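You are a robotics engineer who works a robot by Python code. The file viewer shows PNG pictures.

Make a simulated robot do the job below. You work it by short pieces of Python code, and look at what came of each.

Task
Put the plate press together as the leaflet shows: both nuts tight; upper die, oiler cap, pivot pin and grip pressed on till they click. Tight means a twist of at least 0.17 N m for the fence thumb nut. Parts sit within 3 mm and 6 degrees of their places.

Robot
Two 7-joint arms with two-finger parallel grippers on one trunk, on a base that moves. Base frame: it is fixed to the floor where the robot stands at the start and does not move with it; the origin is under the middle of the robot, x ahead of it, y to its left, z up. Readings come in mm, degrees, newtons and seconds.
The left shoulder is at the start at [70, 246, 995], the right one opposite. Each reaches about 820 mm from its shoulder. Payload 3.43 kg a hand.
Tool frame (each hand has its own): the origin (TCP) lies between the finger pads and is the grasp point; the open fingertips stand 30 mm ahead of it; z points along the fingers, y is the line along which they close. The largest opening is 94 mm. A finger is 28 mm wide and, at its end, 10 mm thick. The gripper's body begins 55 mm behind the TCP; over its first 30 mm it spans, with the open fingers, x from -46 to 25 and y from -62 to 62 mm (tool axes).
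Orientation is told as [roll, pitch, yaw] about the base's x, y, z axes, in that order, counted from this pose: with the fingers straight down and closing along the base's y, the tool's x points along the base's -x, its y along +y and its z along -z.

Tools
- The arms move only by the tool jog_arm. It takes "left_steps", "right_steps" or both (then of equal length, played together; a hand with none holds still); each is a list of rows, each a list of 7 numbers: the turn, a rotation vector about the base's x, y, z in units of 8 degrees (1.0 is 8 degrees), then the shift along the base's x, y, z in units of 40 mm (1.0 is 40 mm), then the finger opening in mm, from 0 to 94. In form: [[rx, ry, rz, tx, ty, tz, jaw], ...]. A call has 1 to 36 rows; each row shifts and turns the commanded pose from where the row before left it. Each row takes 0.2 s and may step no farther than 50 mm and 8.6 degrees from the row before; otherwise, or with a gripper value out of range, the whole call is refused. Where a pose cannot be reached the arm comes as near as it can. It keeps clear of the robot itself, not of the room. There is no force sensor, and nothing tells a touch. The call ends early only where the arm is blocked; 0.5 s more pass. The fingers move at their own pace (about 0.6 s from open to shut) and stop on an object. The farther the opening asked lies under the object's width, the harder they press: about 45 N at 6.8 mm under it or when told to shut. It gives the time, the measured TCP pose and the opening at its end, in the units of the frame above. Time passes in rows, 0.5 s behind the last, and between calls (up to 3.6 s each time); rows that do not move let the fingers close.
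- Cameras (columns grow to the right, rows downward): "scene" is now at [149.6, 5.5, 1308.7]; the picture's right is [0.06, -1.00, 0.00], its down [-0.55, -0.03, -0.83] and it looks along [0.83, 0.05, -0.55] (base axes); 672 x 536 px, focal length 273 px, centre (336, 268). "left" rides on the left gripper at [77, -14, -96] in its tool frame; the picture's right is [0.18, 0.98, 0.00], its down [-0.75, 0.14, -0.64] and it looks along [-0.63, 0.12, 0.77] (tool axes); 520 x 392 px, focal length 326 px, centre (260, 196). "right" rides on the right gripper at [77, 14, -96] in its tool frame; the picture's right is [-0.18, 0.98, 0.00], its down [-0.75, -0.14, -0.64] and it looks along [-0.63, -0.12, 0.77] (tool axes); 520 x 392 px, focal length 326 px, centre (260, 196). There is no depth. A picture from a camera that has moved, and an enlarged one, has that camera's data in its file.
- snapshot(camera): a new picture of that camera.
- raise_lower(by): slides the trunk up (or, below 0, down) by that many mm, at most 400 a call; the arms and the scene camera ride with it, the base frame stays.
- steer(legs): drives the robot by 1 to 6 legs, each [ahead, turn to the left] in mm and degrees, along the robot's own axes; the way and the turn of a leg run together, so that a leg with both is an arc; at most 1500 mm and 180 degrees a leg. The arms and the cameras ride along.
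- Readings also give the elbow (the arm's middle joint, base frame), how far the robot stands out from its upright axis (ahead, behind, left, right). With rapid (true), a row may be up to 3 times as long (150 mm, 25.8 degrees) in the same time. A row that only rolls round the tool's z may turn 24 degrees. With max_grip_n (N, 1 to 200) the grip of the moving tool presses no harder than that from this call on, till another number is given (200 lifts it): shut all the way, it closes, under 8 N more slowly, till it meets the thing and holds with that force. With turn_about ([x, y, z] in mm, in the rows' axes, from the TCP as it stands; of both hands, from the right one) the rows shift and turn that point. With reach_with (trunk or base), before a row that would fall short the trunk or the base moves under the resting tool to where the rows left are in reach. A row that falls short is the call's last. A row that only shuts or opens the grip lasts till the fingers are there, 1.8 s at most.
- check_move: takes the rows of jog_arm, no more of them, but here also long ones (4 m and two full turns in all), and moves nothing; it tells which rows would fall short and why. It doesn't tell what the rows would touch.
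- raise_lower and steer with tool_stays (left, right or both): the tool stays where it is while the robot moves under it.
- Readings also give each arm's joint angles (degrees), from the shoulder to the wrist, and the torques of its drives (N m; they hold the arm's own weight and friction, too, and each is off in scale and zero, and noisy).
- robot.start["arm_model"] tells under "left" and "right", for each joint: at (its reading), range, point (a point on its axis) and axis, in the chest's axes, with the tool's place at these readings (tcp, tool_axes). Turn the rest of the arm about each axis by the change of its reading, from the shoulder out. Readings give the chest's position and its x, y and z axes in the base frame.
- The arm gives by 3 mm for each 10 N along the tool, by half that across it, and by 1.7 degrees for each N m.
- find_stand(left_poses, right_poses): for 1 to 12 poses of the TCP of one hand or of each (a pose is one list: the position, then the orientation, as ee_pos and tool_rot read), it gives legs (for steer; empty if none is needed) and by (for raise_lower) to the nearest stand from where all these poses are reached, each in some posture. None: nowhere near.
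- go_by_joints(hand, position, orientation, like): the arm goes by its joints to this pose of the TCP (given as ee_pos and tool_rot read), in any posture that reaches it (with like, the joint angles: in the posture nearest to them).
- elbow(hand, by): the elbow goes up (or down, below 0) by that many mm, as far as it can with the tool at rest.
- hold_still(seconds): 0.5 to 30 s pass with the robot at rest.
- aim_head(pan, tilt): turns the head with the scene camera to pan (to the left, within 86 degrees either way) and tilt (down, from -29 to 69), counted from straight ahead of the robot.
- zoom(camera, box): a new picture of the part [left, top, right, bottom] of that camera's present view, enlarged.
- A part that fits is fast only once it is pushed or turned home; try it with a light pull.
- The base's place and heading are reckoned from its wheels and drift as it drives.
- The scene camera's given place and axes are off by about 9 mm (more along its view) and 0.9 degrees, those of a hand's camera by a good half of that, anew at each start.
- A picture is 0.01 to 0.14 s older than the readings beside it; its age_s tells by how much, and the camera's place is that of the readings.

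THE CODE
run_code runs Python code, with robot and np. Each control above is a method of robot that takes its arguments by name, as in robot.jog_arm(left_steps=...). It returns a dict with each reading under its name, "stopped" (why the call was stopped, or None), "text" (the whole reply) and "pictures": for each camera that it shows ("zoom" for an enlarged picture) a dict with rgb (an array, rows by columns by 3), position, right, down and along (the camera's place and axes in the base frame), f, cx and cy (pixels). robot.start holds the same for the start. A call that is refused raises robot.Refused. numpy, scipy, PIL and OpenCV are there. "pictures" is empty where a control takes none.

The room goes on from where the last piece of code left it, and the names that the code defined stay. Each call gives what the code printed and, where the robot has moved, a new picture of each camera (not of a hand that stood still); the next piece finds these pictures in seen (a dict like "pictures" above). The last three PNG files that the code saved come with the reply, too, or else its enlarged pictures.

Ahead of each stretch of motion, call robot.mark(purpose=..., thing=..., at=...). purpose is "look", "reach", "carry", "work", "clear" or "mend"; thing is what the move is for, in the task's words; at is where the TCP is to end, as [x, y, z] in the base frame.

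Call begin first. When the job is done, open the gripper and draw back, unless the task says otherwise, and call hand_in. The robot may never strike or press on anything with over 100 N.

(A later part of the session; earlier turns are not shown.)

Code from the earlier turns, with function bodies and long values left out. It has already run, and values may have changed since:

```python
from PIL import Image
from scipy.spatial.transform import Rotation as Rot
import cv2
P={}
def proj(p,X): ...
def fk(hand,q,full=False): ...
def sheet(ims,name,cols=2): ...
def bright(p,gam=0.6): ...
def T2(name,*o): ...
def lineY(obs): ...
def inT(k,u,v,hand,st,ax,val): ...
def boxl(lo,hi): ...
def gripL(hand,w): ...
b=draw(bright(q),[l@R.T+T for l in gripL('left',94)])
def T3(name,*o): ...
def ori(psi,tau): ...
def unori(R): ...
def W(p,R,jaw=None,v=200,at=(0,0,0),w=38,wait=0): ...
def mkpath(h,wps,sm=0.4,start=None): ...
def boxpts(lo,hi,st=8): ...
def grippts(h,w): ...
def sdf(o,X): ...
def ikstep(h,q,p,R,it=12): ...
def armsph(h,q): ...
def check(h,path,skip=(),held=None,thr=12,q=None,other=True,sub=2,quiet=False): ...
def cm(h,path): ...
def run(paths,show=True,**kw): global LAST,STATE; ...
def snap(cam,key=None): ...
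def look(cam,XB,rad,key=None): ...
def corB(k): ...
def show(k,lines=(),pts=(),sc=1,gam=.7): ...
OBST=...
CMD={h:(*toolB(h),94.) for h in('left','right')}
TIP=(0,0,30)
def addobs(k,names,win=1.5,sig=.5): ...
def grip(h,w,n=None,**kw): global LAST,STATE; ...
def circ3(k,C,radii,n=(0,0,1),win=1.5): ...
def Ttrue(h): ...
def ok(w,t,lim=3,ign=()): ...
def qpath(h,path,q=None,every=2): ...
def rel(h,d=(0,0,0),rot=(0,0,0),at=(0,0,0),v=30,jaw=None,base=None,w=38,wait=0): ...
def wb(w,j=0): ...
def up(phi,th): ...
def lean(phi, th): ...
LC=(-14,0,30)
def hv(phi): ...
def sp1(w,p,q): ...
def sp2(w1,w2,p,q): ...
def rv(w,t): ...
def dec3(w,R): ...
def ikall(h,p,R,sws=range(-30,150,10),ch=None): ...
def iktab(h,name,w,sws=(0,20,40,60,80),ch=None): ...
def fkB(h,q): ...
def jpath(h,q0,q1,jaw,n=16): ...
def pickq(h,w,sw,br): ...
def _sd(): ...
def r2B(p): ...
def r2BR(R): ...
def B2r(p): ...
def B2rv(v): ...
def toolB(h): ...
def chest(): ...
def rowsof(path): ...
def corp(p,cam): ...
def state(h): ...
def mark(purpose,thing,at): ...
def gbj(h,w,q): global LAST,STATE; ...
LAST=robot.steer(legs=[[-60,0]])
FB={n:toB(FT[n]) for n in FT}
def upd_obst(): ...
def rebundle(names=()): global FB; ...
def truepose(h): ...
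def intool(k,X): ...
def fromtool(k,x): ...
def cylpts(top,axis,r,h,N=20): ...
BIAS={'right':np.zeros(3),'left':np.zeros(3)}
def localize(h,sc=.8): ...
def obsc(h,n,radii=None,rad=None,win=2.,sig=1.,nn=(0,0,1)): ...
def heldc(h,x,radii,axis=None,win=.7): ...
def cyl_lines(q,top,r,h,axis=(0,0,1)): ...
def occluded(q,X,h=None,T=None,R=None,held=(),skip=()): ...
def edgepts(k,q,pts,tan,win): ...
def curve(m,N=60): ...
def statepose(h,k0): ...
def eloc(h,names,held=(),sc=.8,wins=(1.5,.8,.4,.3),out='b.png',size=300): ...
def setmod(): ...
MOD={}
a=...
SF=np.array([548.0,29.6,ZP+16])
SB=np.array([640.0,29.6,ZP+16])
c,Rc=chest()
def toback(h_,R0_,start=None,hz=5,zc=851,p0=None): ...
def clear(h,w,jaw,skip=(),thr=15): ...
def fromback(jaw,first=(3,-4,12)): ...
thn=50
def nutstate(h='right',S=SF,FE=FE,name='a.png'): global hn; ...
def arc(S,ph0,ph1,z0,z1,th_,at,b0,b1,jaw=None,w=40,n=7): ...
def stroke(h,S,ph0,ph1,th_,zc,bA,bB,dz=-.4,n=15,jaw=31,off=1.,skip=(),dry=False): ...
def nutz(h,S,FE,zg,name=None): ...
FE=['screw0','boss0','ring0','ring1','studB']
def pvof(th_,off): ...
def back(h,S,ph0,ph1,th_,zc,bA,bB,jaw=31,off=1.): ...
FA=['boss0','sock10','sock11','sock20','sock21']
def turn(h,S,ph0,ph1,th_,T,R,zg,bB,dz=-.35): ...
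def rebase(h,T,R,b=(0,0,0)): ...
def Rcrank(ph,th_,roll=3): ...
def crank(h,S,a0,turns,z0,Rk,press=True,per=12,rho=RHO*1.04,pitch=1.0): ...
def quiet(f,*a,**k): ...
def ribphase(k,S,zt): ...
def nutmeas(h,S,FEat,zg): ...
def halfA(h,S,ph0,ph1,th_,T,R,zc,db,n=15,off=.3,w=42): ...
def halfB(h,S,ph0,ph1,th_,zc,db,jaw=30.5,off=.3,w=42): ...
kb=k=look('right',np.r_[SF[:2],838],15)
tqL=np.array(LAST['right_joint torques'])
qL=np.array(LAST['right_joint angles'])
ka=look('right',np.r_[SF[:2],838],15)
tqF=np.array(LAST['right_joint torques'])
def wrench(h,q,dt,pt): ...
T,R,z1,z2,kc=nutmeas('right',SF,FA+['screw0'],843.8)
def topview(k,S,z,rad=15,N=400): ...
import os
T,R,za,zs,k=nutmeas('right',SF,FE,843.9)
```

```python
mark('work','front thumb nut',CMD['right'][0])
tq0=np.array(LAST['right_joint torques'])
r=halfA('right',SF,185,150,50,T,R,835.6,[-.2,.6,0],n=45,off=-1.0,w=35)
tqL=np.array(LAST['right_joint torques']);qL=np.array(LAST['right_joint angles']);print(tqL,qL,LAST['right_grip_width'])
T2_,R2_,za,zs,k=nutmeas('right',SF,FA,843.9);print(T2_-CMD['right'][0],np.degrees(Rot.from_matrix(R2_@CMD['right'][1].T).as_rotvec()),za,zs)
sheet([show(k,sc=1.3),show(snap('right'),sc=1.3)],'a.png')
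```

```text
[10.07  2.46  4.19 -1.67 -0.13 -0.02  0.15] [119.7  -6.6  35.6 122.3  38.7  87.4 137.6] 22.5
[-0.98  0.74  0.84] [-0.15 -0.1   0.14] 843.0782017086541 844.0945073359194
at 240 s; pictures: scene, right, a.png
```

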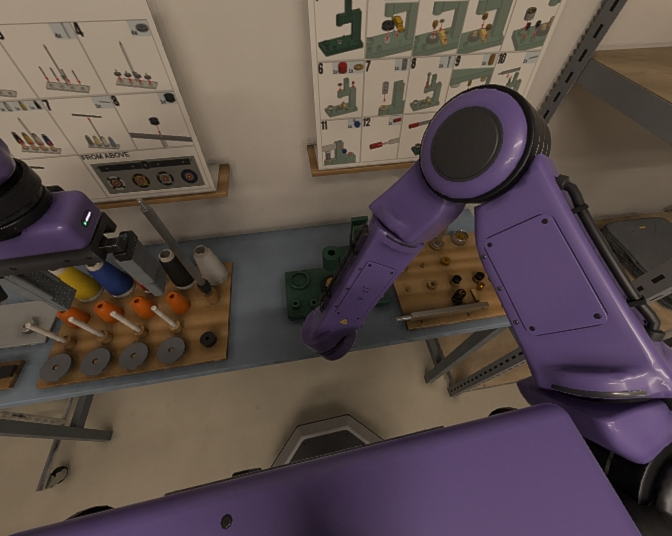

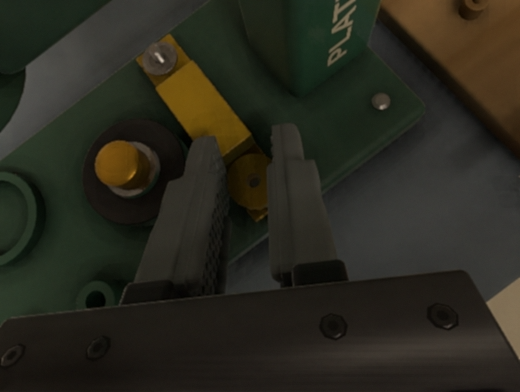

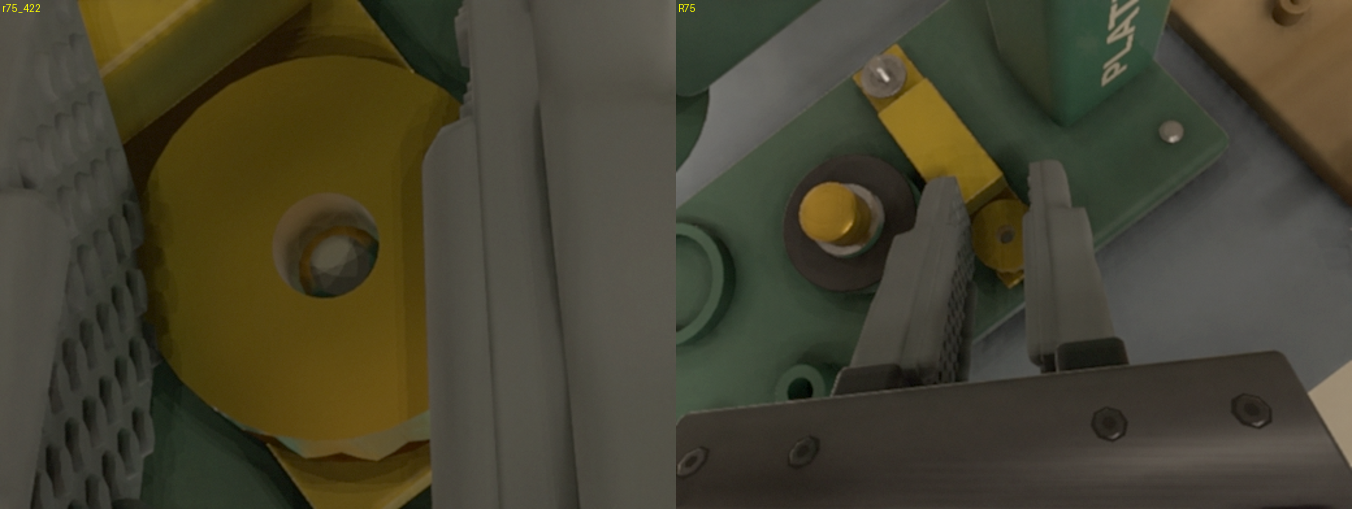

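```python
mark('clear','front thumb nut',CMD['right'][0])
grip('right',31)
tqF=np.array(LAST['right_joint torques']);print(tqL,tqF)
x,s=wrench('right',qL,tqL-tqF,B2r(np.r_[SF[:2],836]));print(x,s)
OBST['nutF']=('c',548,29.6,12.3,828,843.9)
```

```text
t 240.5 None
right cmd [537.   35.5 865.5] [330. -50.  -0.] err cam [ 0.9  2.1 -0.3] ee [ 2.5  1.5 -0. ] [-0.2 -0.1 -0.4] grip 30.7 q [120, -7, 36, 122, 39, 88, 137] elbow [ 448.  -47. 1285.]
[10.07  2.46  4.19 -1.67 -0.13 -0.02  0.15] [11.66  3.2   3.43 -1.04 -0.1   0.47 -0.03]
[-0.14  6.05 -3.16 -0.42] [0.84 1.5  1.5  0.16]
at 240 s; pictures: scene, right
```

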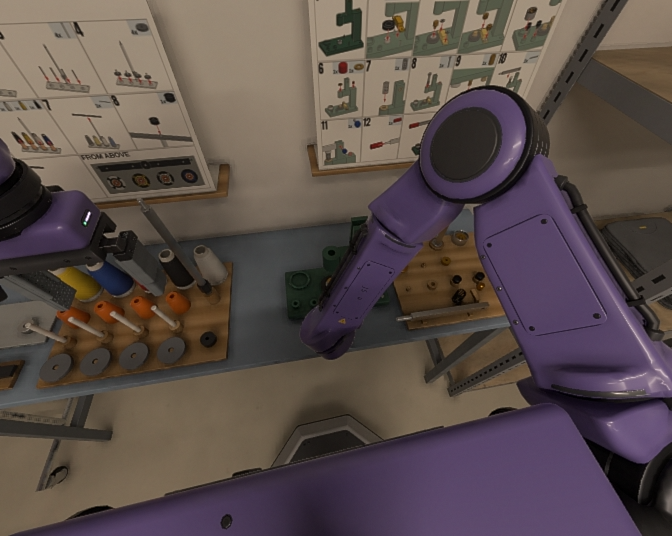

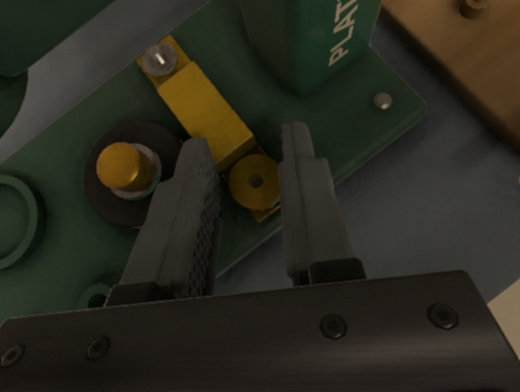

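```python
print(chest()[0])
x,s=wrench('right',qL,tqL-tqF,np.r_[SF[:2],836]);print(x,s)
import dis
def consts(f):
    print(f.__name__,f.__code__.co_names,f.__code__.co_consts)
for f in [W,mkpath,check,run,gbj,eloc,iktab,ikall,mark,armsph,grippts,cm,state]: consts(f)
print(FB['nut2'],{k:v for k,v in MOD.items()})
```

```text
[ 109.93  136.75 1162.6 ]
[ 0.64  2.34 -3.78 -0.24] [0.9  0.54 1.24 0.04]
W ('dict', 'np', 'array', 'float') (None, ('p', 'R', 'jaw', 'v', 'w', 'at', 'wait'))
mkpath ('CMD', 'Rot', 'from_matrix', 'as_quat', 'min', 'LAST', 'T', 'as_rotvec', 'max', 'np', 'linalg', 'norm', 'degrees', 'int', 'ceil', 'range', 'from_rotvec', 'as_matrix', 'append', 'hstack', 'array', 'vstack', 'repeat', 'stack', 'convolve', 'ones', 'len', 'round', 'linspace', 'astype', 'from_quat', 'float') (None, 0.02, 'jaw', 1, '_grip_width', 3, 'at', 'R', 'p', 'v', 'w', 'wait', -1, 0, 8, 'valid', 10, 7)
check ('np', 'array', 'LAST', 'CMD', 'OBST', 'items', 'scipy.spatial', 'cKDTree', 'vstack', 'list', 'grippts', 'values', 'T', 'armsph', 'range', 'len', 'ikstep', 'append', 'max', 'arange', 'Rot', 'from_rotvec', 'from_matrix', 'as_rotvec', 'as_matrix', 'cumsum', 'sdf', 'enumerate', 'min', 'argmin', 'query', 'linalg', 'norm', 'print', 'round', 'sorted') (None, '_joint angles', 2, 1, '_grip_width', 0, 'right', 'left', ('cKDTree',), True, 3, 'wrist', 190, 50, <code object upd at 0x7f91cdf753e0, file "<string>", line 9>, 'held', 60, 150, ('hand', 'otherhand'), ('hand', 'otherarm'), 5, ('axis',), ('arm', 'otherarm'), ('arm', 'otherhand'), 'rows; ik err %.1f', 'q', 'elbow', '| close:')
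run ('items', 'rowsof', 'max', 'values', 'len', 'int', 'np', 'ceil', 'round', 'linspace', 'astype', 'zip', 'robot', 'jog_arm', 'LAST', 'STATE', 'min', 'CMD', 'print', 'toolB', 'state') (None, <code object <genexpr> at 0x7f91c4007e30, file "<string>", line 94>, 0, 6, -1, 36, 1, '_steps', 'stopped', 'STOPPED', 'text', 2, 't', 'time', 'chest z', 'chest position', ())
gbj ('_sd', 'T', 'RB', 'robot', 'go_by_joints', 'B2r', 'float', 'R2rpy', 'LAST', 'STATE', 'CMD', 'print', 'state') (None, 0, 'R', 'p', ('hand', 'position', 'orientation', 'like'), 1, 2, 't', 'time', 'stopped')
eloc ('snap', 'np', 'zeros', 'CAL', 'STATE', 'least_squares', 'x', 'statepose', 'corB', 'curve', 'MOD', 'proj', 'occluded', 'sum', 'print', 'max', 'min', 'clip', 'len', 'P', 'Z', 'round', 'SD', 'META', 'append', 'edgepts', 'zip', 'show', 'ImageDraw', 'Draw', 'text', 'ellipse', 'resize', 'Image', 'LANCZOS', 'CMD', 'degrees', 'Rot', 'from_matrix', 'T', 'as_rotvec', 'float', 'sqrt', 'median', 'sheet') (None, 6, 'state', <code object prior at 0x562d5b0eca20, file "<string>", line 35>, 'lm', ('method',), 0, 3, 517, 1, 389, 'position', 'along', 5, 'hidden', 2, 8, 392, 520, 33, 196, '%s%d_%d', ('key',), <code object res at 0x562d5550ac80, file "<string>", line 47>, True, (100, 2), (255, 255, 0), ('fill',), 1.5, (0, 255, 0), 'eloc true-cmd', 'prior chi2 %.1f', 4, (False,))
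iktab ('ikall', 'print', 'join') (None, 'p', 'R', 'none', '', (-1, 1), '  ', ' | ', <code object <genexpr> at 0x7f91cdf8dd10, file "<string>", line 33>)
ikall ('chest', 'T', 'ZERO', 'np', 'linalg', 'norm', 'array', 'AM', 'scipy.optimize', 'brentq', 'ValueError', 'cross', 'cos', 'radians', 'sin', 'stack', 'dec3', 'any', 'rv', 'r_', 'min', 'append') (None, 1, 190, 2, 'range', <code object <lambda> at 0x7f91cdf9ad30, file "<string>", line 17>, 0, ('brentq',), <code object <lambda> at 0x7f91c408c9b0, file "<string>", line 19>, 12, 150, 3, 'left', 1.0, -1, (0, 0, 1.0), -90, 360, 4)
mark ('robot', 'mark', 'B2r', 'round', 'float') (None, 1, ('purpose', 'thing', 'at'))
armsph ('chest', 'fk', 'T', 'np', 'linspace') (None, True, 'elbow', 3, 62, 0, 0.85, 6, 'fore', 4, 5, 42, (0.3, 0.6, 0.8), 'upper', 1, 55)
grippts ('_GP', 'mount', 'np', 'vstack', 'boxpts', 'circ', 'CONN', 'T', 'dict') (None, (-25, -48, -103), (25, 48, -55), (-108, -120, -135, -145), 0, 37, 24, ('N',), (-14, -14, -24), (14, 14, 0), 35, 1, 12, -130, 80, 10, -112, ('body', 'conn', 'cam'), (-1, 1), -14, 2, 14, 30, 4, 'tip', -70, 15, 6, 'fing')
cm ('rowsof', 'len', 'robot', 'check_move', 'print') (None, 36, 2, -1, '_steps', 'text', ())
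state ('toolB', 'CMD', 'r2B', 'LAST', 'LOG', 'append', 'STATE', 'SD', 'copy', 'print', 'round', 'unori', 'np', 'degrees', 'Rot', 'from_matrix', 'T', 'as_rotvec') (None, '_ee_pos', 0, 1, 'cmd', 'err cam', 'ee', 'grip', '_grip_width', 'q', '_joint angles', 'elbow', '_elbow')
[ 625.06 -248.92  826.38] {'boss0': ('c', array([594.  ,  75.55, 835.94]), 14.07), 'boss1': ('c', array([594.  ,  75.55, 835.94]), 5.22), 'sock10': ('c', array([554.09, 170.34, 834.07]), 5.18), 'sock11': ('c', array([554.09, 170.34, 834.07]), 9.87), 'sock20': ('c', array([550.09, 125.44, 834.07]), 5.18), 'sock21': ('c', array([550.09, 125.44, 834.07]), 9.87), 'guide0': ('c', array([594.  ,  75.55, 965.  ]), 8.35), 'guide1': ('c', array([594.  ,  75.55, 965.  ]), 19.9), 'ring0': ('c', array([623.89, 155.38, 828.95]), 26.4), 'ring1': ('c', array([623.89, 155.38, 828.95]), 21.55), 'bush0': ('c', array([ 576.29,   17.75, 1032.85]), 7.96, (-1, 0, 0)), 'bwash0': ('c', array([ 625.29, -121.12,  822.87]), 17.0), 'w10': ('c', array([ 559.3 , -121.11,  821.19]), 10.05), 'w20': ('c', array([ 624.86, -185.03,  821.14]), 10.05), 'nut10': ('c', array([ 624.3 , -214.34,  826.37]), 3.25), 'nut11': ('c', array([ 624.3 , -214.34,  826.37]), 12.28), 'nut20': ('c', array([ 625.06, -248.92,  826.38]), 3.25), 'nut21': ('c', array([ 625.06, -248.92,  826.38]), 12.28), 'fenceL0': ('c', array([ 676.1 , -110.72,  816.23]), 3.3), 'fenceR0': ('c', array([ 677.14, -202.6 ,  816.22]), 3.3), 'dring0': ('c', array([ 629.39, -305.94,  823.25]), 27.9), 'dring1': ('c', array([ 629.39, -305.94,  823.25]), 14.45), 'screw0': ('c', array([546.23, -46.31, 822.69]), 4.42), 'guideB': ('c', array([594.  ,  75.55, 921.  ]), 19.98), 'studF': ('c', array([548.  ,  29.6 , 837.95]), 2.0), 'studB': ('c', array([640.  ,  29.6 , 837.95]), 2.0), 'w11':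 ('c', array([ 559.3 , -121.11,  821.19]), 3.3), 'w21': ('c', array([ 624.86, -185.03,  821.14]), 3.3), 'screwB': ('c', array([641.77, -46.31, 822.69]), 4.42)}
at 240 s; pictures: none, as the robot has not moved
```

```python
h='right';BIAS[h]=np.zeros(3)
p,R,j=CMD[h]
wps=[W(p+[-10,6,16],R,34,v=70),W([520,-5,875],up(145,38),36,at=TIP,v=150),W([522,-75,885],up(165,25),36,at=TIP,v=170),W([556,-145,895],up(195,25),36,at=TIP,v=170)]
pa=mkpath(h,wps)
q1,w=check(h,pa);t=cm(h,pa);print(t)
N2=FB['nut2']
for ph in (250,255,262,268,275,285):
    wg=W(np.r_[N2[:2],817.5],up(ph,58),at=pvof(58,-1.5));print(ph,clear(h,wg,36,skip=('nut2',)))
wpre=W(np.r_[N2[:2],817.5]+[-6,-14,42],up(258,58),at=pvof(58,-1.5));iktab(h,'pre',wpre)
qpre=pickq(h,wpre,30,-1);print(qpre)
pj,qs=jpath(h,q1,qpre,36);check(h,pj,qs=qs)
```

```text
right 13 rows; ik err 0.1 q [159.  36.  -8. 136.  62.  17.  67.] elbow [ 305. -275. 1369.] | close: [((3.1, 1), ('tip', 'nutF')), ((7.3, 1), ('tip', 'fenceBlk')), ((9.3, 1), ('fing', 'nutF')), ((10.5, 1), ('tip', 'washF')), ((10.9, 1), ('tip', 'fenceP'))]
every row is in reach
every row is in reach
250 [(-25.9, ('wrist', 'shelf')), (-3.2, ('body', 'grip')), (0.6, ('conn', 'grip'))]
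255 [(-30.5, ('wrist', 'shelf')), (-2.1, ('body', 'grip')), (5.4, ('tip', 'tray'))]
262 [(-34.8, ('wrist', 'shelf')), (-2.4, ('body', 'grip')), (-1.4, ('conn', 'pin'))]
268 [(-36.5, ('wrist', 'shelf')), (-1.4, ('conn', 'pin')), (5.3, ('body', 'grip'))]
275 [(-35.9, ('wrist', 'shelf')), (-1.4, ('conn', 'pin')), (5.4, ('tip', 'tray'))]
285 [(-30.5, ('wrist', 'shelf')), (5.4, ('tip', 'tray')), (7.8, ('conn', 'pin'))]
pre 
   0:115 39 -16 71 78 -96 62 | 20:118 51 -3 71 56 -87 67 | 40:116 63 14 71 33 -82 76 | 60:98 74 46 71 13 -82 88 | 80:47 77 112 71 -5 -87 100
   0:115 39 -16 71 -159 96 -175* | 20:118 51 -3 71 -174 87 -163* | 40:116 63 14 71 166 82 -150* | 60:98 74 46 71 145 82 -139 | 80:47 77 112 71 123 87 -130
[118.66  57.59   4.55  71.31  44.97 -84.17  71.69]
right 16 rows; ik err 0.0 q [119.  58.   5.  71.  45. -84.  72.] elbow [ 350. -344. 1212.] | close: [((-46.7, 16), ('wrist', 'shelf')), ((4.5, 13), ('fing', 'ram')), ((7.7, 11), ('body', 'ram'))]
at 240 s; pictures: scene
```

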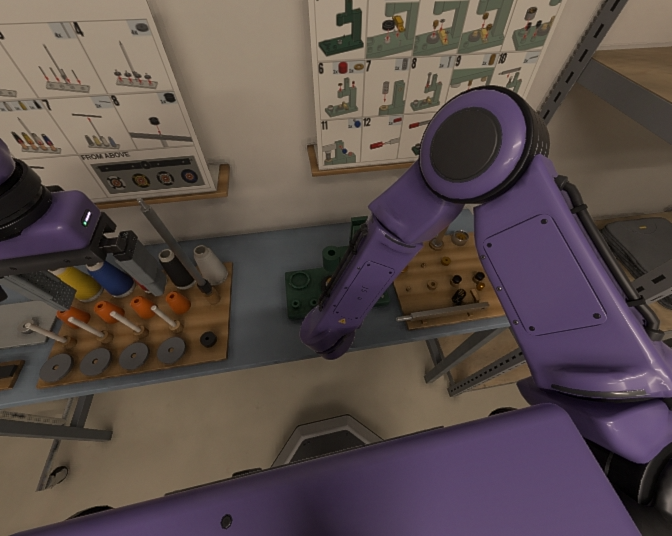

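```python
for ph in (150,165,180,190,200,210,220,230,240):
    wg=W(np.r_[N2[:2],817.5],up(ph,58),at=pvof(58,-1.5));print(ph,clear(h,wg,36,skip=('nut2','tray')));iktab(h,'',wg,sws=(0,20,40,60))
```

```text
150 [(9.8, ('fing', 'bd1')), (10.7, ('body', 'spring'))]
 
   0:120 11 -6 121 -141 -69 19 | 20:121 29 1 121 -143 -75 4 | 40:118 47 10 121 -146 -80 -11 | 60:108 65 27 121 -150 -83 -27
   0:120 11 -6 121 0 69 161 | 20:121 29 1 121 -5 75 141 | 40:118 47 10 121 -11 80 122 | 60:108 65 27 121 -18 83 104
165 [(-2.7, ('conn', 'spring')), (13.2, ('fing', 'bd1')), (14.8, ('body', 'spring'))]
 
   0:121 19 -11 122 -165 -70 19* | 20:124 37 -5 122 -167 -68 0* | 40:125 55 1 122 -170 -66 -20* | 60:118 74 15 122 -171 -63 -40*
   0:121 19 -11 122 -24 70 160 | 20:124 37 -5 122 -25 68 141 | 40:125 55 1 122 -26 66 123 | 60:118 74 15 122 -25 63 104
180 [(-2.7, ('conn', 'spring')), (14.6, ('body', 'spring'))]
 
   0:123 26 -16 119 169 -68 18* | 20:129 44 -11 119 165 -58 -1* | 40:134 62 -7 119 164 -48 -24* | 60:140 80 -5 119 168 -40 -49*
   0:123 26 -16 119 -47 68 161 | 20:129 44 -11 119 -46 58 146 | 40:134 62 -7 119 -41 48 130 | 60:140 80 -5 119 -32 40 109
190 [(9.5, ('conn', 'spring')), (11.8, ('body', 'spring')), (14.5, ('fing', 'bd1'))]
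 
   0:124 30 -19 116 153 -65 20 | 20:131 47 -14 116 145 -51 1 | 40:139 65 -12 116 143 -37 -19 | 60:158 82 -22 116 151 -25 -48
   0:124 30 -19 116 -62 65 164 | 20:131 47 -14 116 -61 51 154 | 40:139 65 -12 116 -56 37 141 | 60:158 82 -22 116 -41 25 118
200 [(8.5, ('body', 'spring')), (12.1, ('fing', 'bd1')), (13.1, ('conn', 'die'))]
 
   0:124 33 -21 111 136 -63 24 | 20:132 50 -16 111 124 -47 10 | 40:141 67 -14 111 115 -30 -4
   0:124 33 -21 111 -78 63 169 | 20:132 50 -16 111 -79 47 165 | 40:141 67 -14 111 -79 30 160
210 [(-2.1, ('body', 'grip')), (5.8, ('conn', 'bd2')), (9.7, ('fing', 'bd1'))]
 
   0:124 36 -21 106 120 -64 30 | 20:132 52 -16 106 104 -46 22 | 40:141 68 -13 106 83 -29 20 | 60:167 84 -29 106 42 -14 41
   0:124 36 -21 106 -93 64 175* | 20:132 52 -16 106 -100 46 177* | 40:141 68 -13 106 -111 29 -174* | 60:167 84 -29 106 -144 14 -145
220 [(-2.1, ('body', 'grip')), (5.8, ('conn', 'bd2')), (7.9, ('fing', 'bd1'))]
 
   0:122 37 -21 99 107 -66 37 | 20:129 53 -14 99 86 -49 34 | 40:136 68 -9 99 58 -35 41 | 60:146 85 -7 99 17 -26 67
   0:122 37 -21 99 -108 66 -179* | 20:129 53 -14 99 -119 49 -171 | 40:136 68 -9 99 -138 35 -155 | 60:146 85 -7 99 -175 26 -126*
230 [(-11.6, ('conn', 'grip')), (-6.8, ('body', 'grip')), (5.0, ('wrist', 'shelf'))]
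 
   0:119 38 -19 91 96 -71 43 | 20:125 53 -11 91 73 -56 45 | 40:129 68 -1 91 44 -44 55 | 60:116 83 24 91 11 -40 75
   0:119 38 -19 91 -123 71 -175* | 20:125 53 -11 91 -136 56 -164 | 40:129 68 -1 91 -158 44 -147 | 60:116 83 24 91 170 40 -124*
240 [(-12.8, ('wrist', 'shelf')), (-11.7, ('conn', 'grip')), (-8.6, ('body', 'grip'))]
 
   0:116 39 -17 83 87 -77 50 | 20:120 53 -6 83 64 -65 53 | 40:119 67 8 83 37 -56 64 | 60:96 80 44 83 10 -54 80
   0:116 39 -17 83 -136 77 -173* | 20:120 53 -6 83 -151 65 -161 | 40:119 67 8 83 -172 56 -145* | 60:96 80 44 83 161 54 -128
at 240 s; pictures: none, as the robot has not moved
```

```python
phn=196;pvN=pvof(58,-1.5)
gN=W(np.r_[N2[:2],817.5],up(phn,58),at=pvN)
wpre=W(np.r_[N2[:2],817.5]+[-8,-2,30],up(phn,58),at=pvN)
for sw in (15,25,35):
    qpre=pickq(h,wpre,sw,-1);print(qpre)
    pj,qs=jpath(h,q1,qpre,36);check(h,pj,qs=qs)
    print([ (x[0]+x[1]@np.array(TIP)).round().tolist() for x in pj[::4]])
qpre=pickq(h,wpre,25,-1)
pd=mkpath(h,[gN],start=wb(wpre,36));qg,w=check(h,pd,q=qpre,skip=('nut2',))
hN=gN['R'].T@(N2-gN['p']);axN=gN['R'].T@[0,0,1.];heldN=cylpts(hN,axN,12.3,15);print(hN,axN)
def tobackN(p0,R0,hn,start=None):
    zc=866
    return mkpath('right',[W(p0+[0,0,22],R0,at=hn,v=45),W([622,-200,zc],up(222,58),at=hn,v=160),W([628,-130,zc+2],up(254,58),at=hn,v=160),W([660,-70,zc],up(260,58),at=hn,v=160),W([684,-5,zc],up(268,58),at=hn,v=160),W([682,20,zc-1],up(285,58),at=hn,v=160),W([660,22,zc-3],up(302,58),at=hn,v=120),W(SB+[4,-3,15+7],up(310,58),at=hn,v=80),W(SB+[0,0,15+4],up(312,58),at=hn,v=40)],start=start)
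pb=tobackN(N2,gN['R'],hN,start=wb(gN,24));q3,w=check(h,pb,q=qg,skip=('nut2',),held=heldN)
qpath(h,pb,qg,every=3)
```

```text
[139.03  43.46 -22.87 118.51 133.48 -51.22  11.59]
right 16 rows; ik err 0.0 q [139.  43. -23. 119. 133. -51.  12.] elbow [ 350. -308. 1297.] | close: []
[[556.0, -145.0, 895.0], [555.0, -133.0, 873.0], [574.0, -140.0, 864.0], [603.0, -179.0, 860.0], [626.0, -248.0, 859.0]]
[144.23  51.85 -22.52 118.51 129.75 -42.95   3.2 ]
right 16 rows; ik err 0.0 q [144.  52. -23. 119. 130. -43.   3.] elbow [ 319. -337. 1285.] | close: []
[[556.0, -145.0, 895.0], [559.0, -134.0, 877.0], [580.0, -142.0, 870.0], [607.0, -180.0, 866.0], [626.0, -248.0, 859.0]]
[150.58  60.21 -23.61 118.51 127.32 -34.68  -6.01]
right 16 rows; ik err 0.0 q [151.  60. -24. 119. 127. -35.  -6.] elbow [ 288. -360. 1266.] | close: []
[[556.0, -145.0, 895.0], [563.0, -138.0, 882.0], [585.0, -147.0, 877.0], [611.0, -184.0, 872.0], [626.0, -248.0, 859.0]]
right 3 rows; ik err 0.0 q [135.  55. -15. 114. 131. -43.   1.] elbow [ 331. -344. 1255.] | close: [((5.4, 3), ('tip', 'tray')), ((9.9, 3), ('body', 'spring'))]
[-7.27  0.   24.02] [ 0.85  0.   -0.53]
right 24 rows; ik err 0.2 q [  95.    9.   16.   45.   61. -113.   79.] elbow [ 479. -133. 1159.] | close: [((0.5, 1), ('held', 'tray')), ((1.1, 22), ('fore', 'ledge')), ((6.6, 1), ('tip', 'tray')), ((8.0, 23), ('held', 'studB')), ((8.7, 24), ('held', 'fenceBlk')), ((9.6, 24), ('tip', 'fenceBlk')), ((11.0, 1), ('body', 'spring'))]
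3 [ 609. -253.  862.] [ 16. -58.   0.] [140.  53. -18. 116. 130. -42.   2.] [ 326. -340. 1270.] 0
6 [ 609. -225.  879.] [ 33. -58.   0.] [141.  51. -19. 113. 100. -42.  21.] [ 329. -332. 1282.] 0
9 [ 615. -185.  886.] [ 55. -58.  -0.] [133.  43. -13. 104.  80. -54.  41.] [ 367. -303. 1283.] 0
12 [ 630. -135.  886.] [ 74. -58.  -0.] [124.  35.  -5.  93.  71. -66.  52.] [ 407. -268. 1269.] 0
15 [668. -58. 885.] [ 83. -58.  -0.] [116.  26.   5.  83.  70. -68.  59.] [ 442. -220. 1249.] 0
18 [685.  -4. 884.] [100. -58.  -0.] [106.  17.  11.  66.  66. -83.  70.] [ 467. -175. 1213.] 0
21 [668.   9. 882.] [122. -58.   0.] [  98.   12.   15.   49.   62. -105.   78.] [ 477. -148. 1173.] 0
24 [651.  17. 876.] [132. -58.  -0.] [  95.    9.   16.   45.   61. -113.   79.] [ 479. -133. 1159.] 0
at 240 s; pictures: none, as the robot has not moved
```

```python
def armclear(h,q,thr=40):
    out=[]
    for n,c,r_ in armsph(h,q):
        for on,o in OBST.items():
            d=sdf(o,np.array(c)[None])[0]-r_
            if d<thr: out.append((round(float(d),1),n,on))
    return sorted(out)[:2]
print(armsph(h,q3))
for th_ in (54,58,62,66):
  for ph in (285,292,300,308):
    wa=W(SB+[0,0,10],up(ph,th_),at=pvof(th_,-1.5));wb_=W(np.r_[SB[:2],841],up(ph,th_),at=pvof(th_,-1.5))
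    q,e=ikstep(h,q3,wa['p'],wa['R'],it=30)
    print(th_,ph,q.round(),round(e,1),armclear(h,q),clear(h,wb_,30,skip=('studB','washB'),thr=12))
```

```text
[('elbow', array([ 478.73, -132.63, 1159.18]), 62), ('fore', array([ 580.79, -128.65, 1115.62]), 42), ('fore', array([ 611.06, -124.18, 1091.99]), 42), ('fore', array([ 641.34, -119.72, 1068.36]), 42), ('fore', array([ 671.61, -115.25, 1044.73]), 42), ('fore', array([ 701.89, -110.79, 1021.1 ]), 42), ('fore', array([ 732.16, -106.32,  997.47]), 42), ('upper', array([ 275.86, -114.54, 1161.65]), 55), ('upper', array([ 362.81, -122.29, 1160.59]), 55), ('upper', array([ 420.77, -127.46, 1159.88]), 55)]
54 285 [112.  15.   9.  77.  61. -75.  63.] 0.0 [(35.0, 'fore', 'ledge')] [(-11.7, ('body', 'column')), (1.9, ('tip', 'fenceBlk')), (3.5, ('fing', 'column'))]
54 292 [109.  13.  10.  71.  59. -83.  66.] 0.1 [(21.5, 'fore', 'ledge'), (30.4, 'fore', 'ledge')] [(-4.9, ('body', 'column')), (1.9, ('tip', 'fenceBlk')), (7.7, ('fing', 'column'))]
54 300 [105.  11.  11.  63.  58. -92.  69.] 0.0 [(10.4, 'fore', 'ledge'), (14.4, 'fore', 'ledge')] [(1.9, ('tip', 'fenceBlk')), (3.6, ('body', 'column')), (11.7, ('fing', 'column'))]
54 308 [ 101.    9.   13.   55.   58. -102.   72.] 0.1 [(1.4, 'fore', 'ledge'), (5.5, 'fore', 'ledge')] [(3.0, ('tip', 'fenceBlk'))]
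58 285 [109.  17.  11.  75.  63. -79.  63.] 0.0 [] [(-10.4, ('body', 'column')), (1.9, ('tip', 'fenceBlk')), (3.5, ('fing', 'column'))]
58 292 [106.  15.  12.  68.  61. -87.  67.] 0.0 [(28.5, 'fore', 'ledge'), (31.0, 'fore', 'ledge')] [(-2.8, ('body', 'column')), (1.9, ('tip', 'fenceBlk')), (7.7, ('fing', 'column'))]
58 300 [102.  13.  13.  60.  60. -97.  71.] 0.1 [(16.2, 'fore', 'ledge'), (19.7, 'fore', 'ledge')] [(1.9, ('tip', 'fenceBlk')), (6.4, ('body', 'column')), (11.7, ('fing', 'column'))]
58 308 [  98.   10.   15.   50.   60. -108.   76.] 0.0 [(6.0, 'fore', 'ledge'), (17.6, 'fore', 'ledge')] [(3.0, ('tip', 'fenceBlk'))]
62 285 [106.  18.  13.  72.  64. -83.  64.] 0.1 [] [(-9.1, ('body', 'column')), (1.9, ('tip', 'fenceBlk')), (3.7, ('fing', 'column'))]
62 292 [103.  16.  14.  65.  63. -92.  69.] 0.0 [(34.5, 'fore', 'ledge'), (37.7, 'fore', 'ledge')] [(-0.8, ('body', 'column')), (1.9, ('tip', 'fenceBlk')), (7.7, ('fing', 'column'))]
62 300 [  99.   14.   16.   56.   63. -102.   74.] 0.0 [(21.9, 'fore', 'ledge'), (31.1, 'fore', 'ledge')] [(1.9, ('tip', 'fenceBlk')), (9.1, ('body', 'column')), (11.7, ('fing', 'column'))]
62 308 [  93.   11.   18.   45.   63. -114.   80.] 0.0 [(15.2, 'fore', 'ledge'), (22.5, 'fore', 'ledge')] [(3.0, ('tip', 'fenceBlk'))]
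66 285 [103.  20.  15.  70.  66. -87.  65.] 0.0 [] [(-7.8, ('body', 'column')), (1.9, ('tip', 'fenceBlk')), (3.5, ('fing', 'column'))]
66 292 [100.  18.  16.  62.  65. -96.  71.] 0.0 [] [(1.1, ('body', 'column')), (1.9, ('tip', 'fenceBlk')), (7.7, ('fing', 'column'))]
66 300 [  95.   15.   18.   51.   65. -107.   77.] 0.0 [(30.8, 'fore', 'ledge'), (36.6, 'fore', 'ledge')] [(1.9, ('tip', 'fenceBlk')), (11.6, ('body', 'column')), (11.7, ('fing', 'column'))]
66 308 [  89.   12.   21.   38.   67. -121.   85.] 0.0 [(27.6, 'fore', 'ledge'), (28.7, 'fore', 'ledge')] [(3.0, ('tip', 'fenceBlk'))]
at 240 s; pictures: none, as the robot has not moved
```

```python
thn=60;phn=197;pvN=pvof(thn,-1.5)
gN=W(np.r_[N2[:2],819],up(phn,thn),at=pvN);print(clear(h,gN,36,skip=('nut2',)))
wpre=W(np.r_[N2[:2],819]+[-4,-1,20],up(phn,thn),at=pvN)
qpre=pickq(h,wpre,25,-1);print(qpre)
pj,qs=jpath(h,q1,qpre,36);q_,w=check(h,pj,qs=qs,thr=20)
if ok(w,t,lim=8):
    mark('reach','back thumb nut',gN['p'])
    r=run({h:pa},show=False)
    if not r['stopped']:
        pj,qs=jpath(h,np.array(LAST[h+'_joint angles']),qpre,36);q_,w=check(h,pj,qs=qs,thr=20)
        if ok(w,t,lim=8): gbj(h,wpre,qpre)
```

```text
[(6.9, ('tip', 'tray')), (7.7, ('body', 'spring')), (12.1, ('fing', 'bd1'))]
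[140.33  53.44 -20.27 116.25 128.16 -45.92   4.52]
right 16 rows; ik err 0.0 q [140.  53. -20. 116. 128. -46.   5.] elbow [ 324. -341. 1271.] | close: [((13.4, 16), ('tip', 'nut2')), ((16.1, 15), ('conn', 'spring'))]
right 16 rows; ik err 0.0 q [140.  53. -20. 116. 128. -46.   5.] elbow [ 324. -341. 1272.] | close: [((13.8, 16), ('tip', 'nut2')), ((16.8, 15), ('conn', 'spring'))]
t 245.9 None
right cmd [ 604.3 -255.   866.1] [ 17. -60.  -0.] err cam [-0.6  0.6 -0.4] ee [-0.8 -0.9 -0.4] [ 0.2  0.1 -0.2] grip 35.7 q [141, 56, -20, 116, 127, -44, 3] elbow [ 317. -345. 1269.]
at 246 s; pictures: scene, right
```

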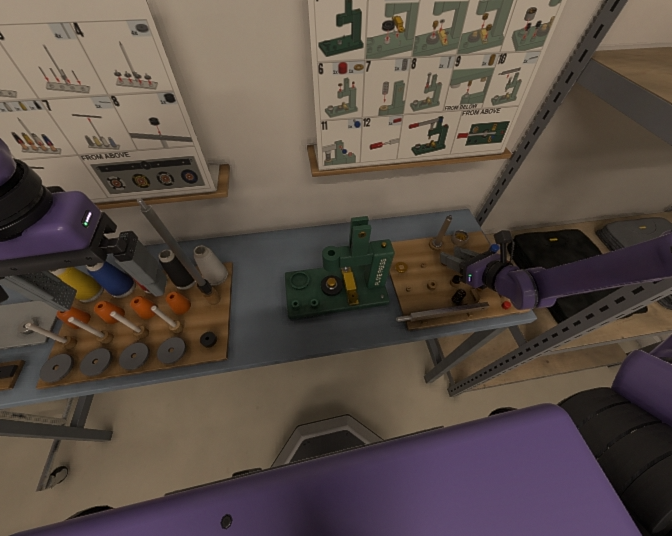

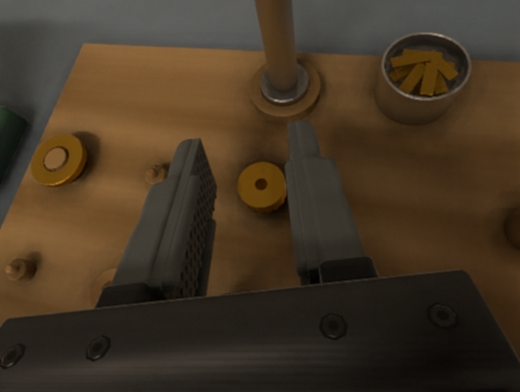

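```python
T,R=eloc(h,['nut20','nut21','bwash0'],out='b.png')
a=robot.zoom('scene',[310,20,430,170])['pictures']['zoom']['rgb'];b=robot.zoom('scene',[420,20,540,170])['pictures']['zoom']['rgb'];c=robot.zoom('scene',[305,0,545,180])['pictures']['zoom']['rgb']
Image.fromarray(np.hstack([a,b])).save('a.png');Image.fromarray(c).resize((c.shape[1]*2,c.shape[0]*2),Image.LANCZOS).save('c.png')
```

```text
right eloc true-cmd [-1.09  0.36 -0.68] [ 0.17  0.08 -0.16] prior chi2 6.2 {'nut20': (59, 0.09), 'nut21': (57, 0.03), 'bwash0': (58, 0.12)}
Traceback (most recent call last):
  File "code119", line 2, in <module>
    a=robot.zoom('scene',[310,20,430,170])['pictures']['zoom']['rgb'];b=robot.zoom('scene',[420,20,540,170])['pictures']['zoom']['rgb'];c=robot.zoom('scene',[305,0,545,180])['pictures']['zoom']['rgb']
      ~~~~~~~~~~^^^^^^^^^^^^^^^^^^^^^^^^^^
TypeError: Robot.__getattr__.<locals>.call() takes 0 positional arguments but 2 were given
at 246 s; pictures: b.png
```

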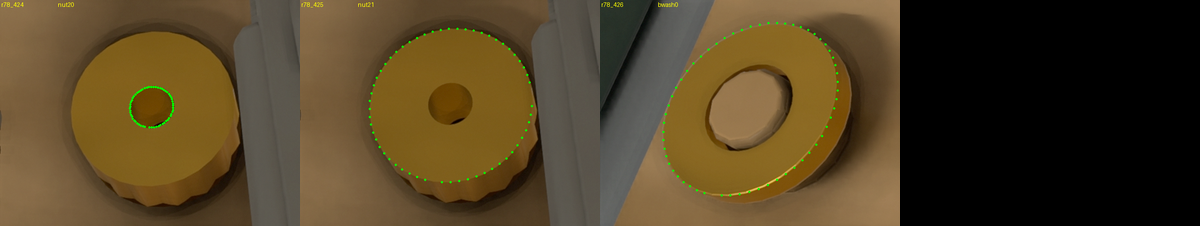

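```python
def zz(cam,box): return robot.zoom(camera=cam,box=box)['pictures']['zoom']['rgb']
a=zz('scene',[312,0,432,96]);b=zz('scene',[425,0,545,96]);c=zz('scene',[312,80,432,176]);d=zz('scene',[420,70,540,166])
Image.fromarray(np.vstack([np.hstack([a,b]),np.hstack([c,d])])).save('a.png')
```

```text
at 246 s; pictures: a.png
```

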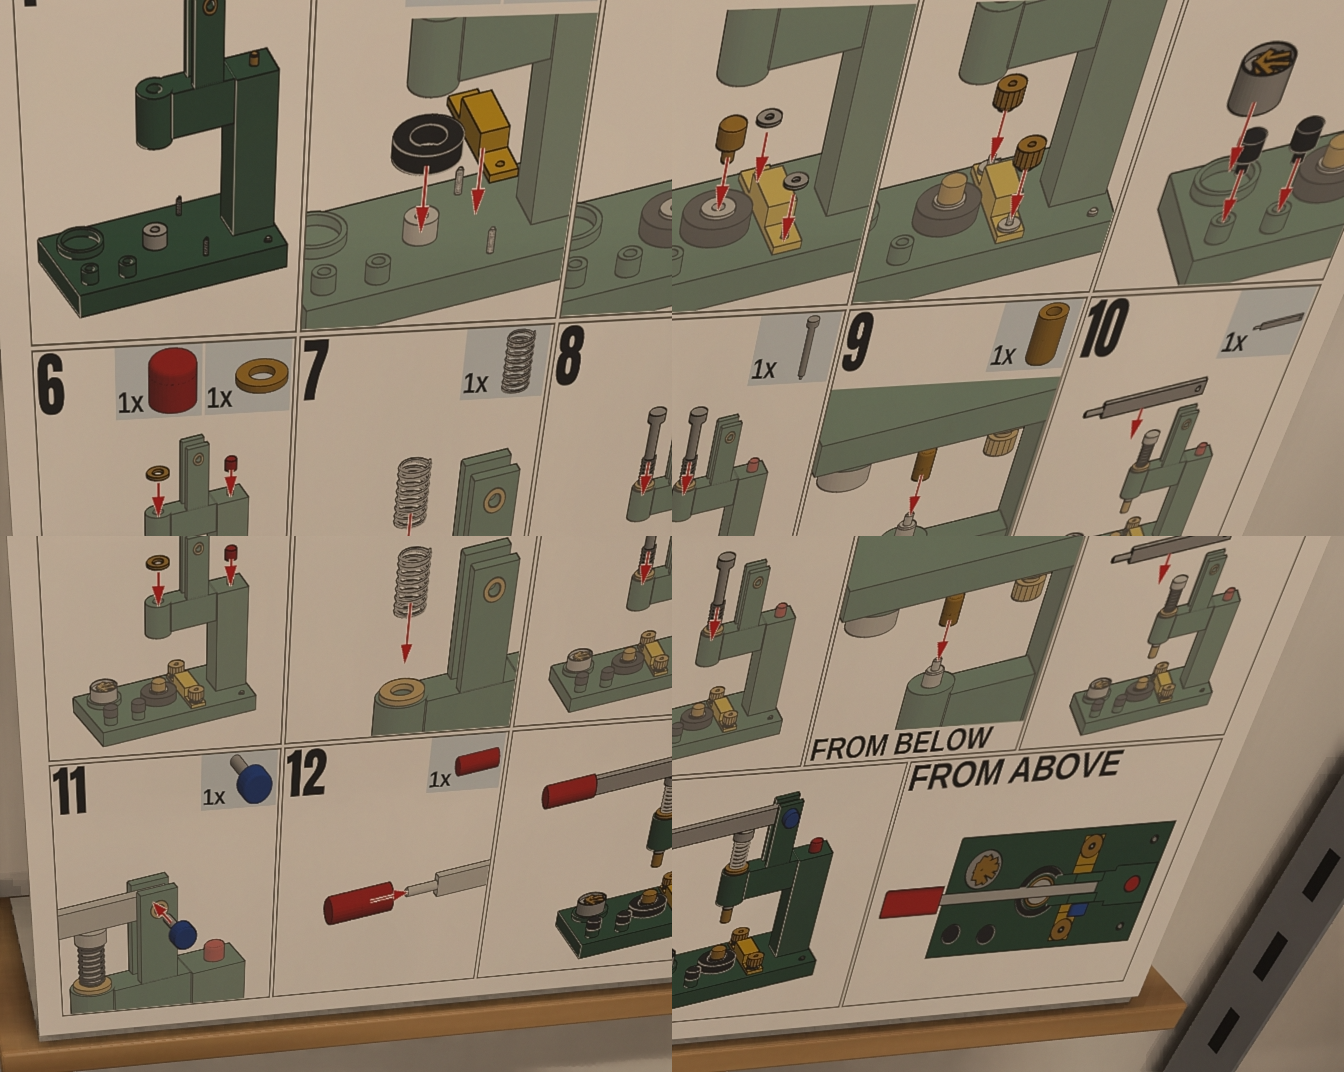

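```python
b=T-CMD[h][0]
g2=W(gN['p']-b*np.array([.8,.8,.3]),gN['R'],36,v=50)
pd=mkpath(h,[g2]);q_,w=check(h,pd,skip=('nut2',))
mark('reach','back thumb nut',g2['p'])
run({h:pd},show=False);grip(h,0,15)
x2,im=heldc(h,gN['R'].T@(N2-gN['p']),[12.28,3.3],axis=gN['R'].T@[0,0,1.],win=1.8);sheet([im],'a.png')
T,R=eloc(h,['nut20','nut21','bwash0'],out='b.png')
```

```text
right 4 rows; ik err 0.3 q [135.  58. -15. 113. 127. -44.   1.] elbow [ 323. -350. 1248.] | close: [((7.1, 4), ('tip', 'tray')), ((8.2, 4), ('body', 'spring'))]
t 248.4 None
right cmd [ 609.2 -254.3  846.3] [ 17. -60.  -0.] err cam [-0.9  2.8  0.5] ee [ 0.8  2.3 -0.3] [ 0.3  0.  -0.2] grip 21.7 q [135, 58, -15, 113, 128, -44, 1] elbow [ 323. -351. 1247.]
held [-8.32 -0.19 25.08] moved [ 0.04 -0.19  0.07] r [12.28  3.36] sc 4.9
right eloc true-cmd [-1.36 -0.09  1.1 ] [ 0.24  0.03 -0.11] prior chi2 19.2 {'nut20': (59, 0.12), 'nut21': (24, 0.16), 'bwash0': (51, 0.12)}
at 248 s; pictures: scene, right, a.png, b.png
```

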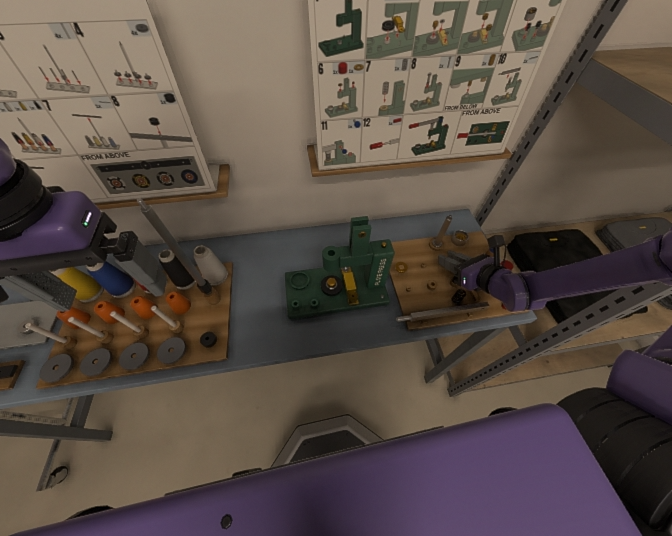

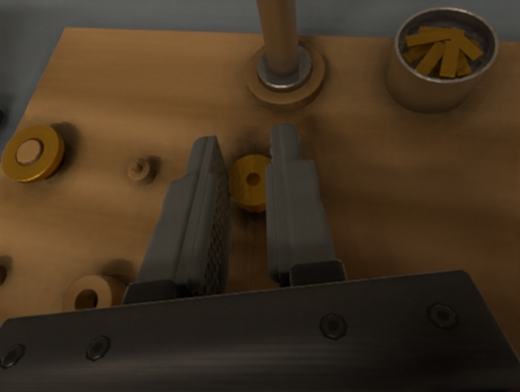

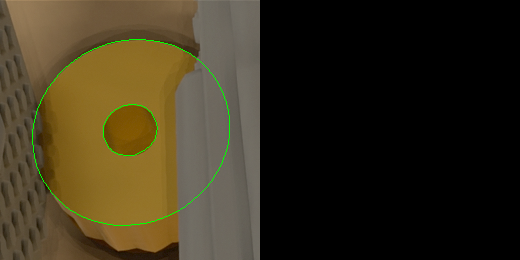

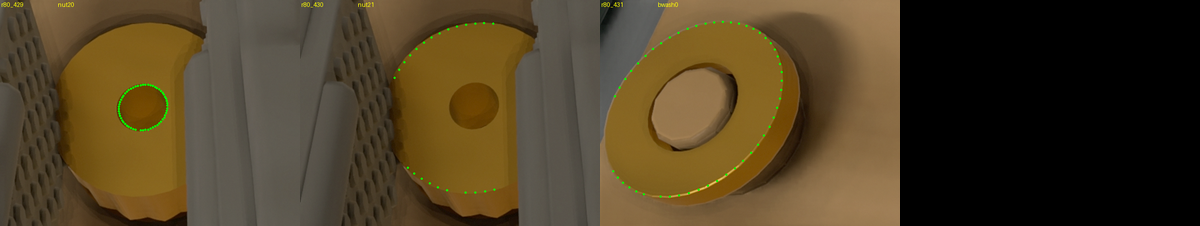

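```python
OBST.pop('nut2',None)
hN=x2.copy();axN=CMD[h][1].T@[0,0,1.];heldN=cylpts(hN,axN,12.3,15)
mark('carry','back thumb nut',SB+[10,-14,38])
run({h:mkpath(h,[rel(h,(0,0,20),v=50)])},show=False)
x3,im=heldc(h,hN,[12.28,3.3],axis=axN,win=1.5);sheet([im],'a.png');print(LAST['right_grip_width'])
```

```text
held [-8.32 -0.17 25.08] moved [-0.    0.01 -0.01] r [12.27  3.36] sc 4.6
21.7
at 250 s; pictures: scene, right, a.png
```

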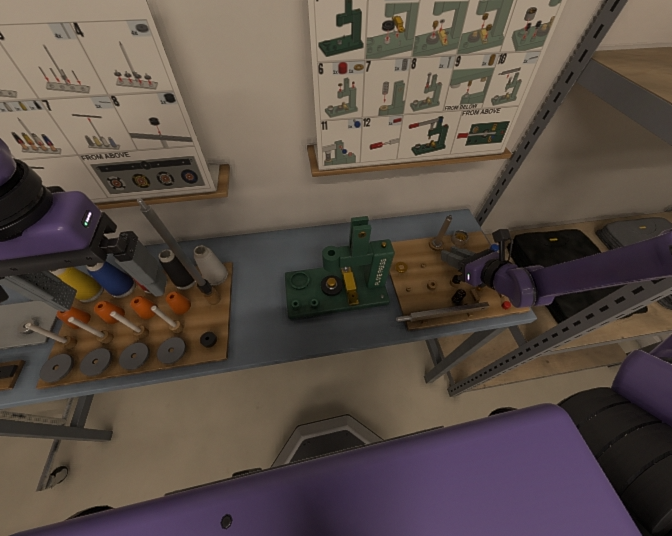

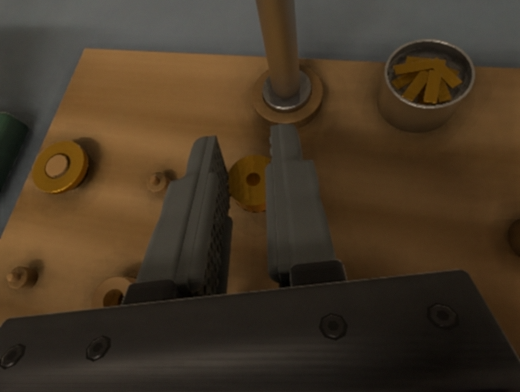

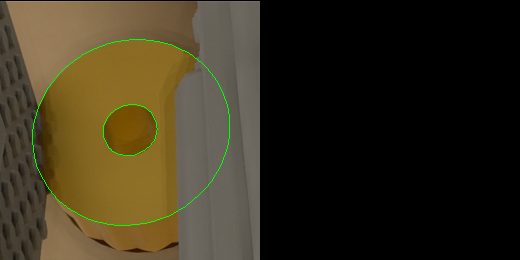

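```python
zc=864;hn=hN
pb=mkpath('right',[W([620,-205,zc],up(220,60),at=hn,v=140),W([628,-135,zc+2],up(254,60),at=hn,v=160),W([664,-72,zc],up(260,60),at=hn,v=160),W([686,-5,zc],up(268,60),at=hn,v=160),W([684,20,zc-1],up(285,60),at=hn,v=160),W([662,23,zc-3],up(299,60),at=hn,v=120),W(SB+[5,-2,15+6],up(303,60),at=hn,v=80),W(SB+[0,0,15+3.5],up(304,60),at=hn,v=40)])
q3,w=check(h,pb,held=heldN,thr=18);t=cm(h,pb)
if ok(w,t,lim=6,ign=('studB','fenceBlk')):
    run({h:pb},show=False)
    T,R=eloc(h,['boss0','screwB','ring0','ring1','sock20','sock21','studB'],held=[(hN,axN,12.4,15)],out='b.png')
    x3,im=heldc(h,hN,[12.28,3.3],axis=axN,win=1.5);print('nut top',T+R@x3,'axis',R@axN)
```

```text
right 21 rows; ik err 0.1 q [  98.   12.   15.   52.   61. -105.   75.] elbow [ 476. -148. 1174.] | close: [((6.8, 19), ('held', 'studB')), ((8.4, 18), ('fore', 'ledge')), ((8.4, 21), ('held', 'fenceBlk')), ((10.3, 13), ('wrist', 'ram')), ((10.3, 21), ('tip', 'fenceBlk')), ((12.8, 21), ('body', 'column')), ((13.7, 21), ('held', 'washB')), ((14.2, 21), ('tip', 'studB')), ((15.4, 21), ('held', 'fenceP')), ((17.8, 21), ('fing', 'column'))]
every row is in reach
screwB hidden
studB hidden
right eloc true-cmd [-0.1  -0.17  0.74] [-0.21 -0.   -0.08] prior chi2 5.5 {'boss0': (41, 0.08), 'ring0': (37, 0.06), 'ring1': (40, 0.06), 'sock20': (59, 0.08), 'sock21': (59, 0.06)}
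held [-8.29 -0.21 25.14] moved [ 0.03 -0.03  0.06] r [12.27  3.4 ] sc 3.3
nut top [639.86  29.41 857.13] axis [-0.  0.  1.]
at 254 s; pictures: scene, right, b.png
```

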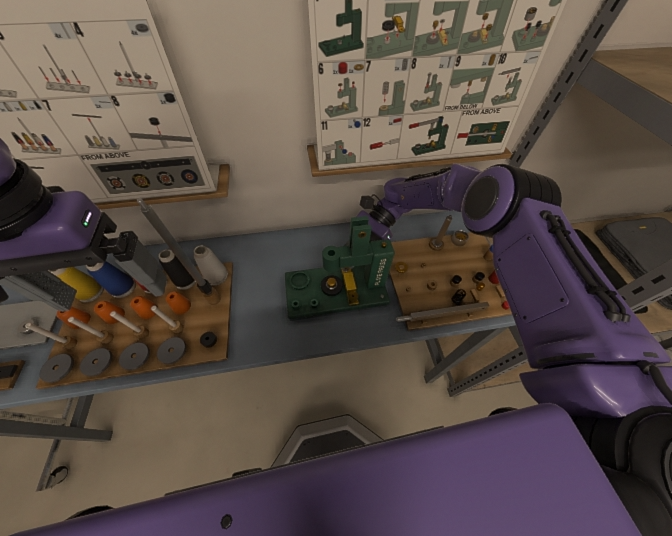

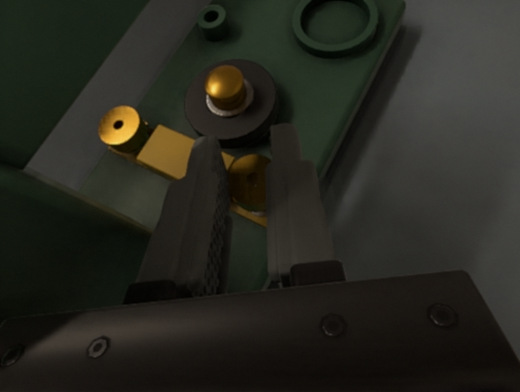

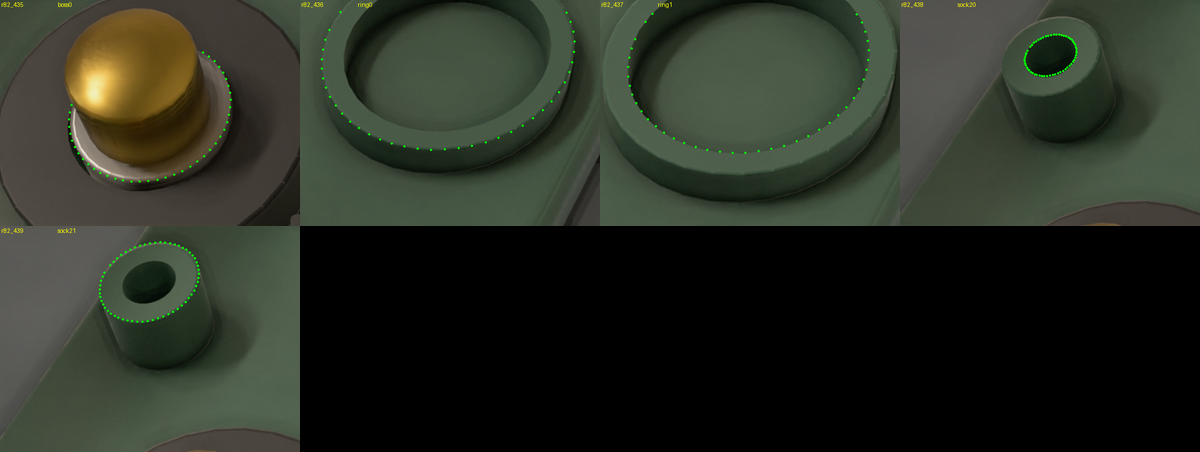

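```python
tq0=np.array(LAST['right_joint torques'])
run({h:mkpath(h,[rel(h,(.15,.2,-9.0),v=14)])},show=False)
T,R=eloc(h,['boss0','ring0','ring1','sock20','sock21'],held=[(hN,axN,12.4,15)],out=None)
x3,im=heldc(h,hN,[12.28,3.3],axis=axN,win=1.5);print('nut top',T+R@x3,'axis',R@axN);sheet([im],'a.png');print(np.array(LAST['right_joint torques'])-tq0)
```

```text
right eloc true-cmd [-0.02  0.36  0.66] [-0.22  0.13 -0.12] prior chi2 8.4 {'boss0': (41, 0.09), 'ring0': (31, 0.08), 'ring1': (31, 0.06), 'sock20': (33, 0.05), 'sock21': (31, 0.02)}
held [-8.27 -0.22 25.16] moved [ 0.05 -0.03  0.08] r [12.29  3.37] sc 3.8
nut top [640.04  30.16 848.08] axis [0. 0. 1.]
[ 0.2   0.04 -0.45  0.05  0.02  0.17 -0.09]
at 255 s; pictures: scene, right, a.png
```

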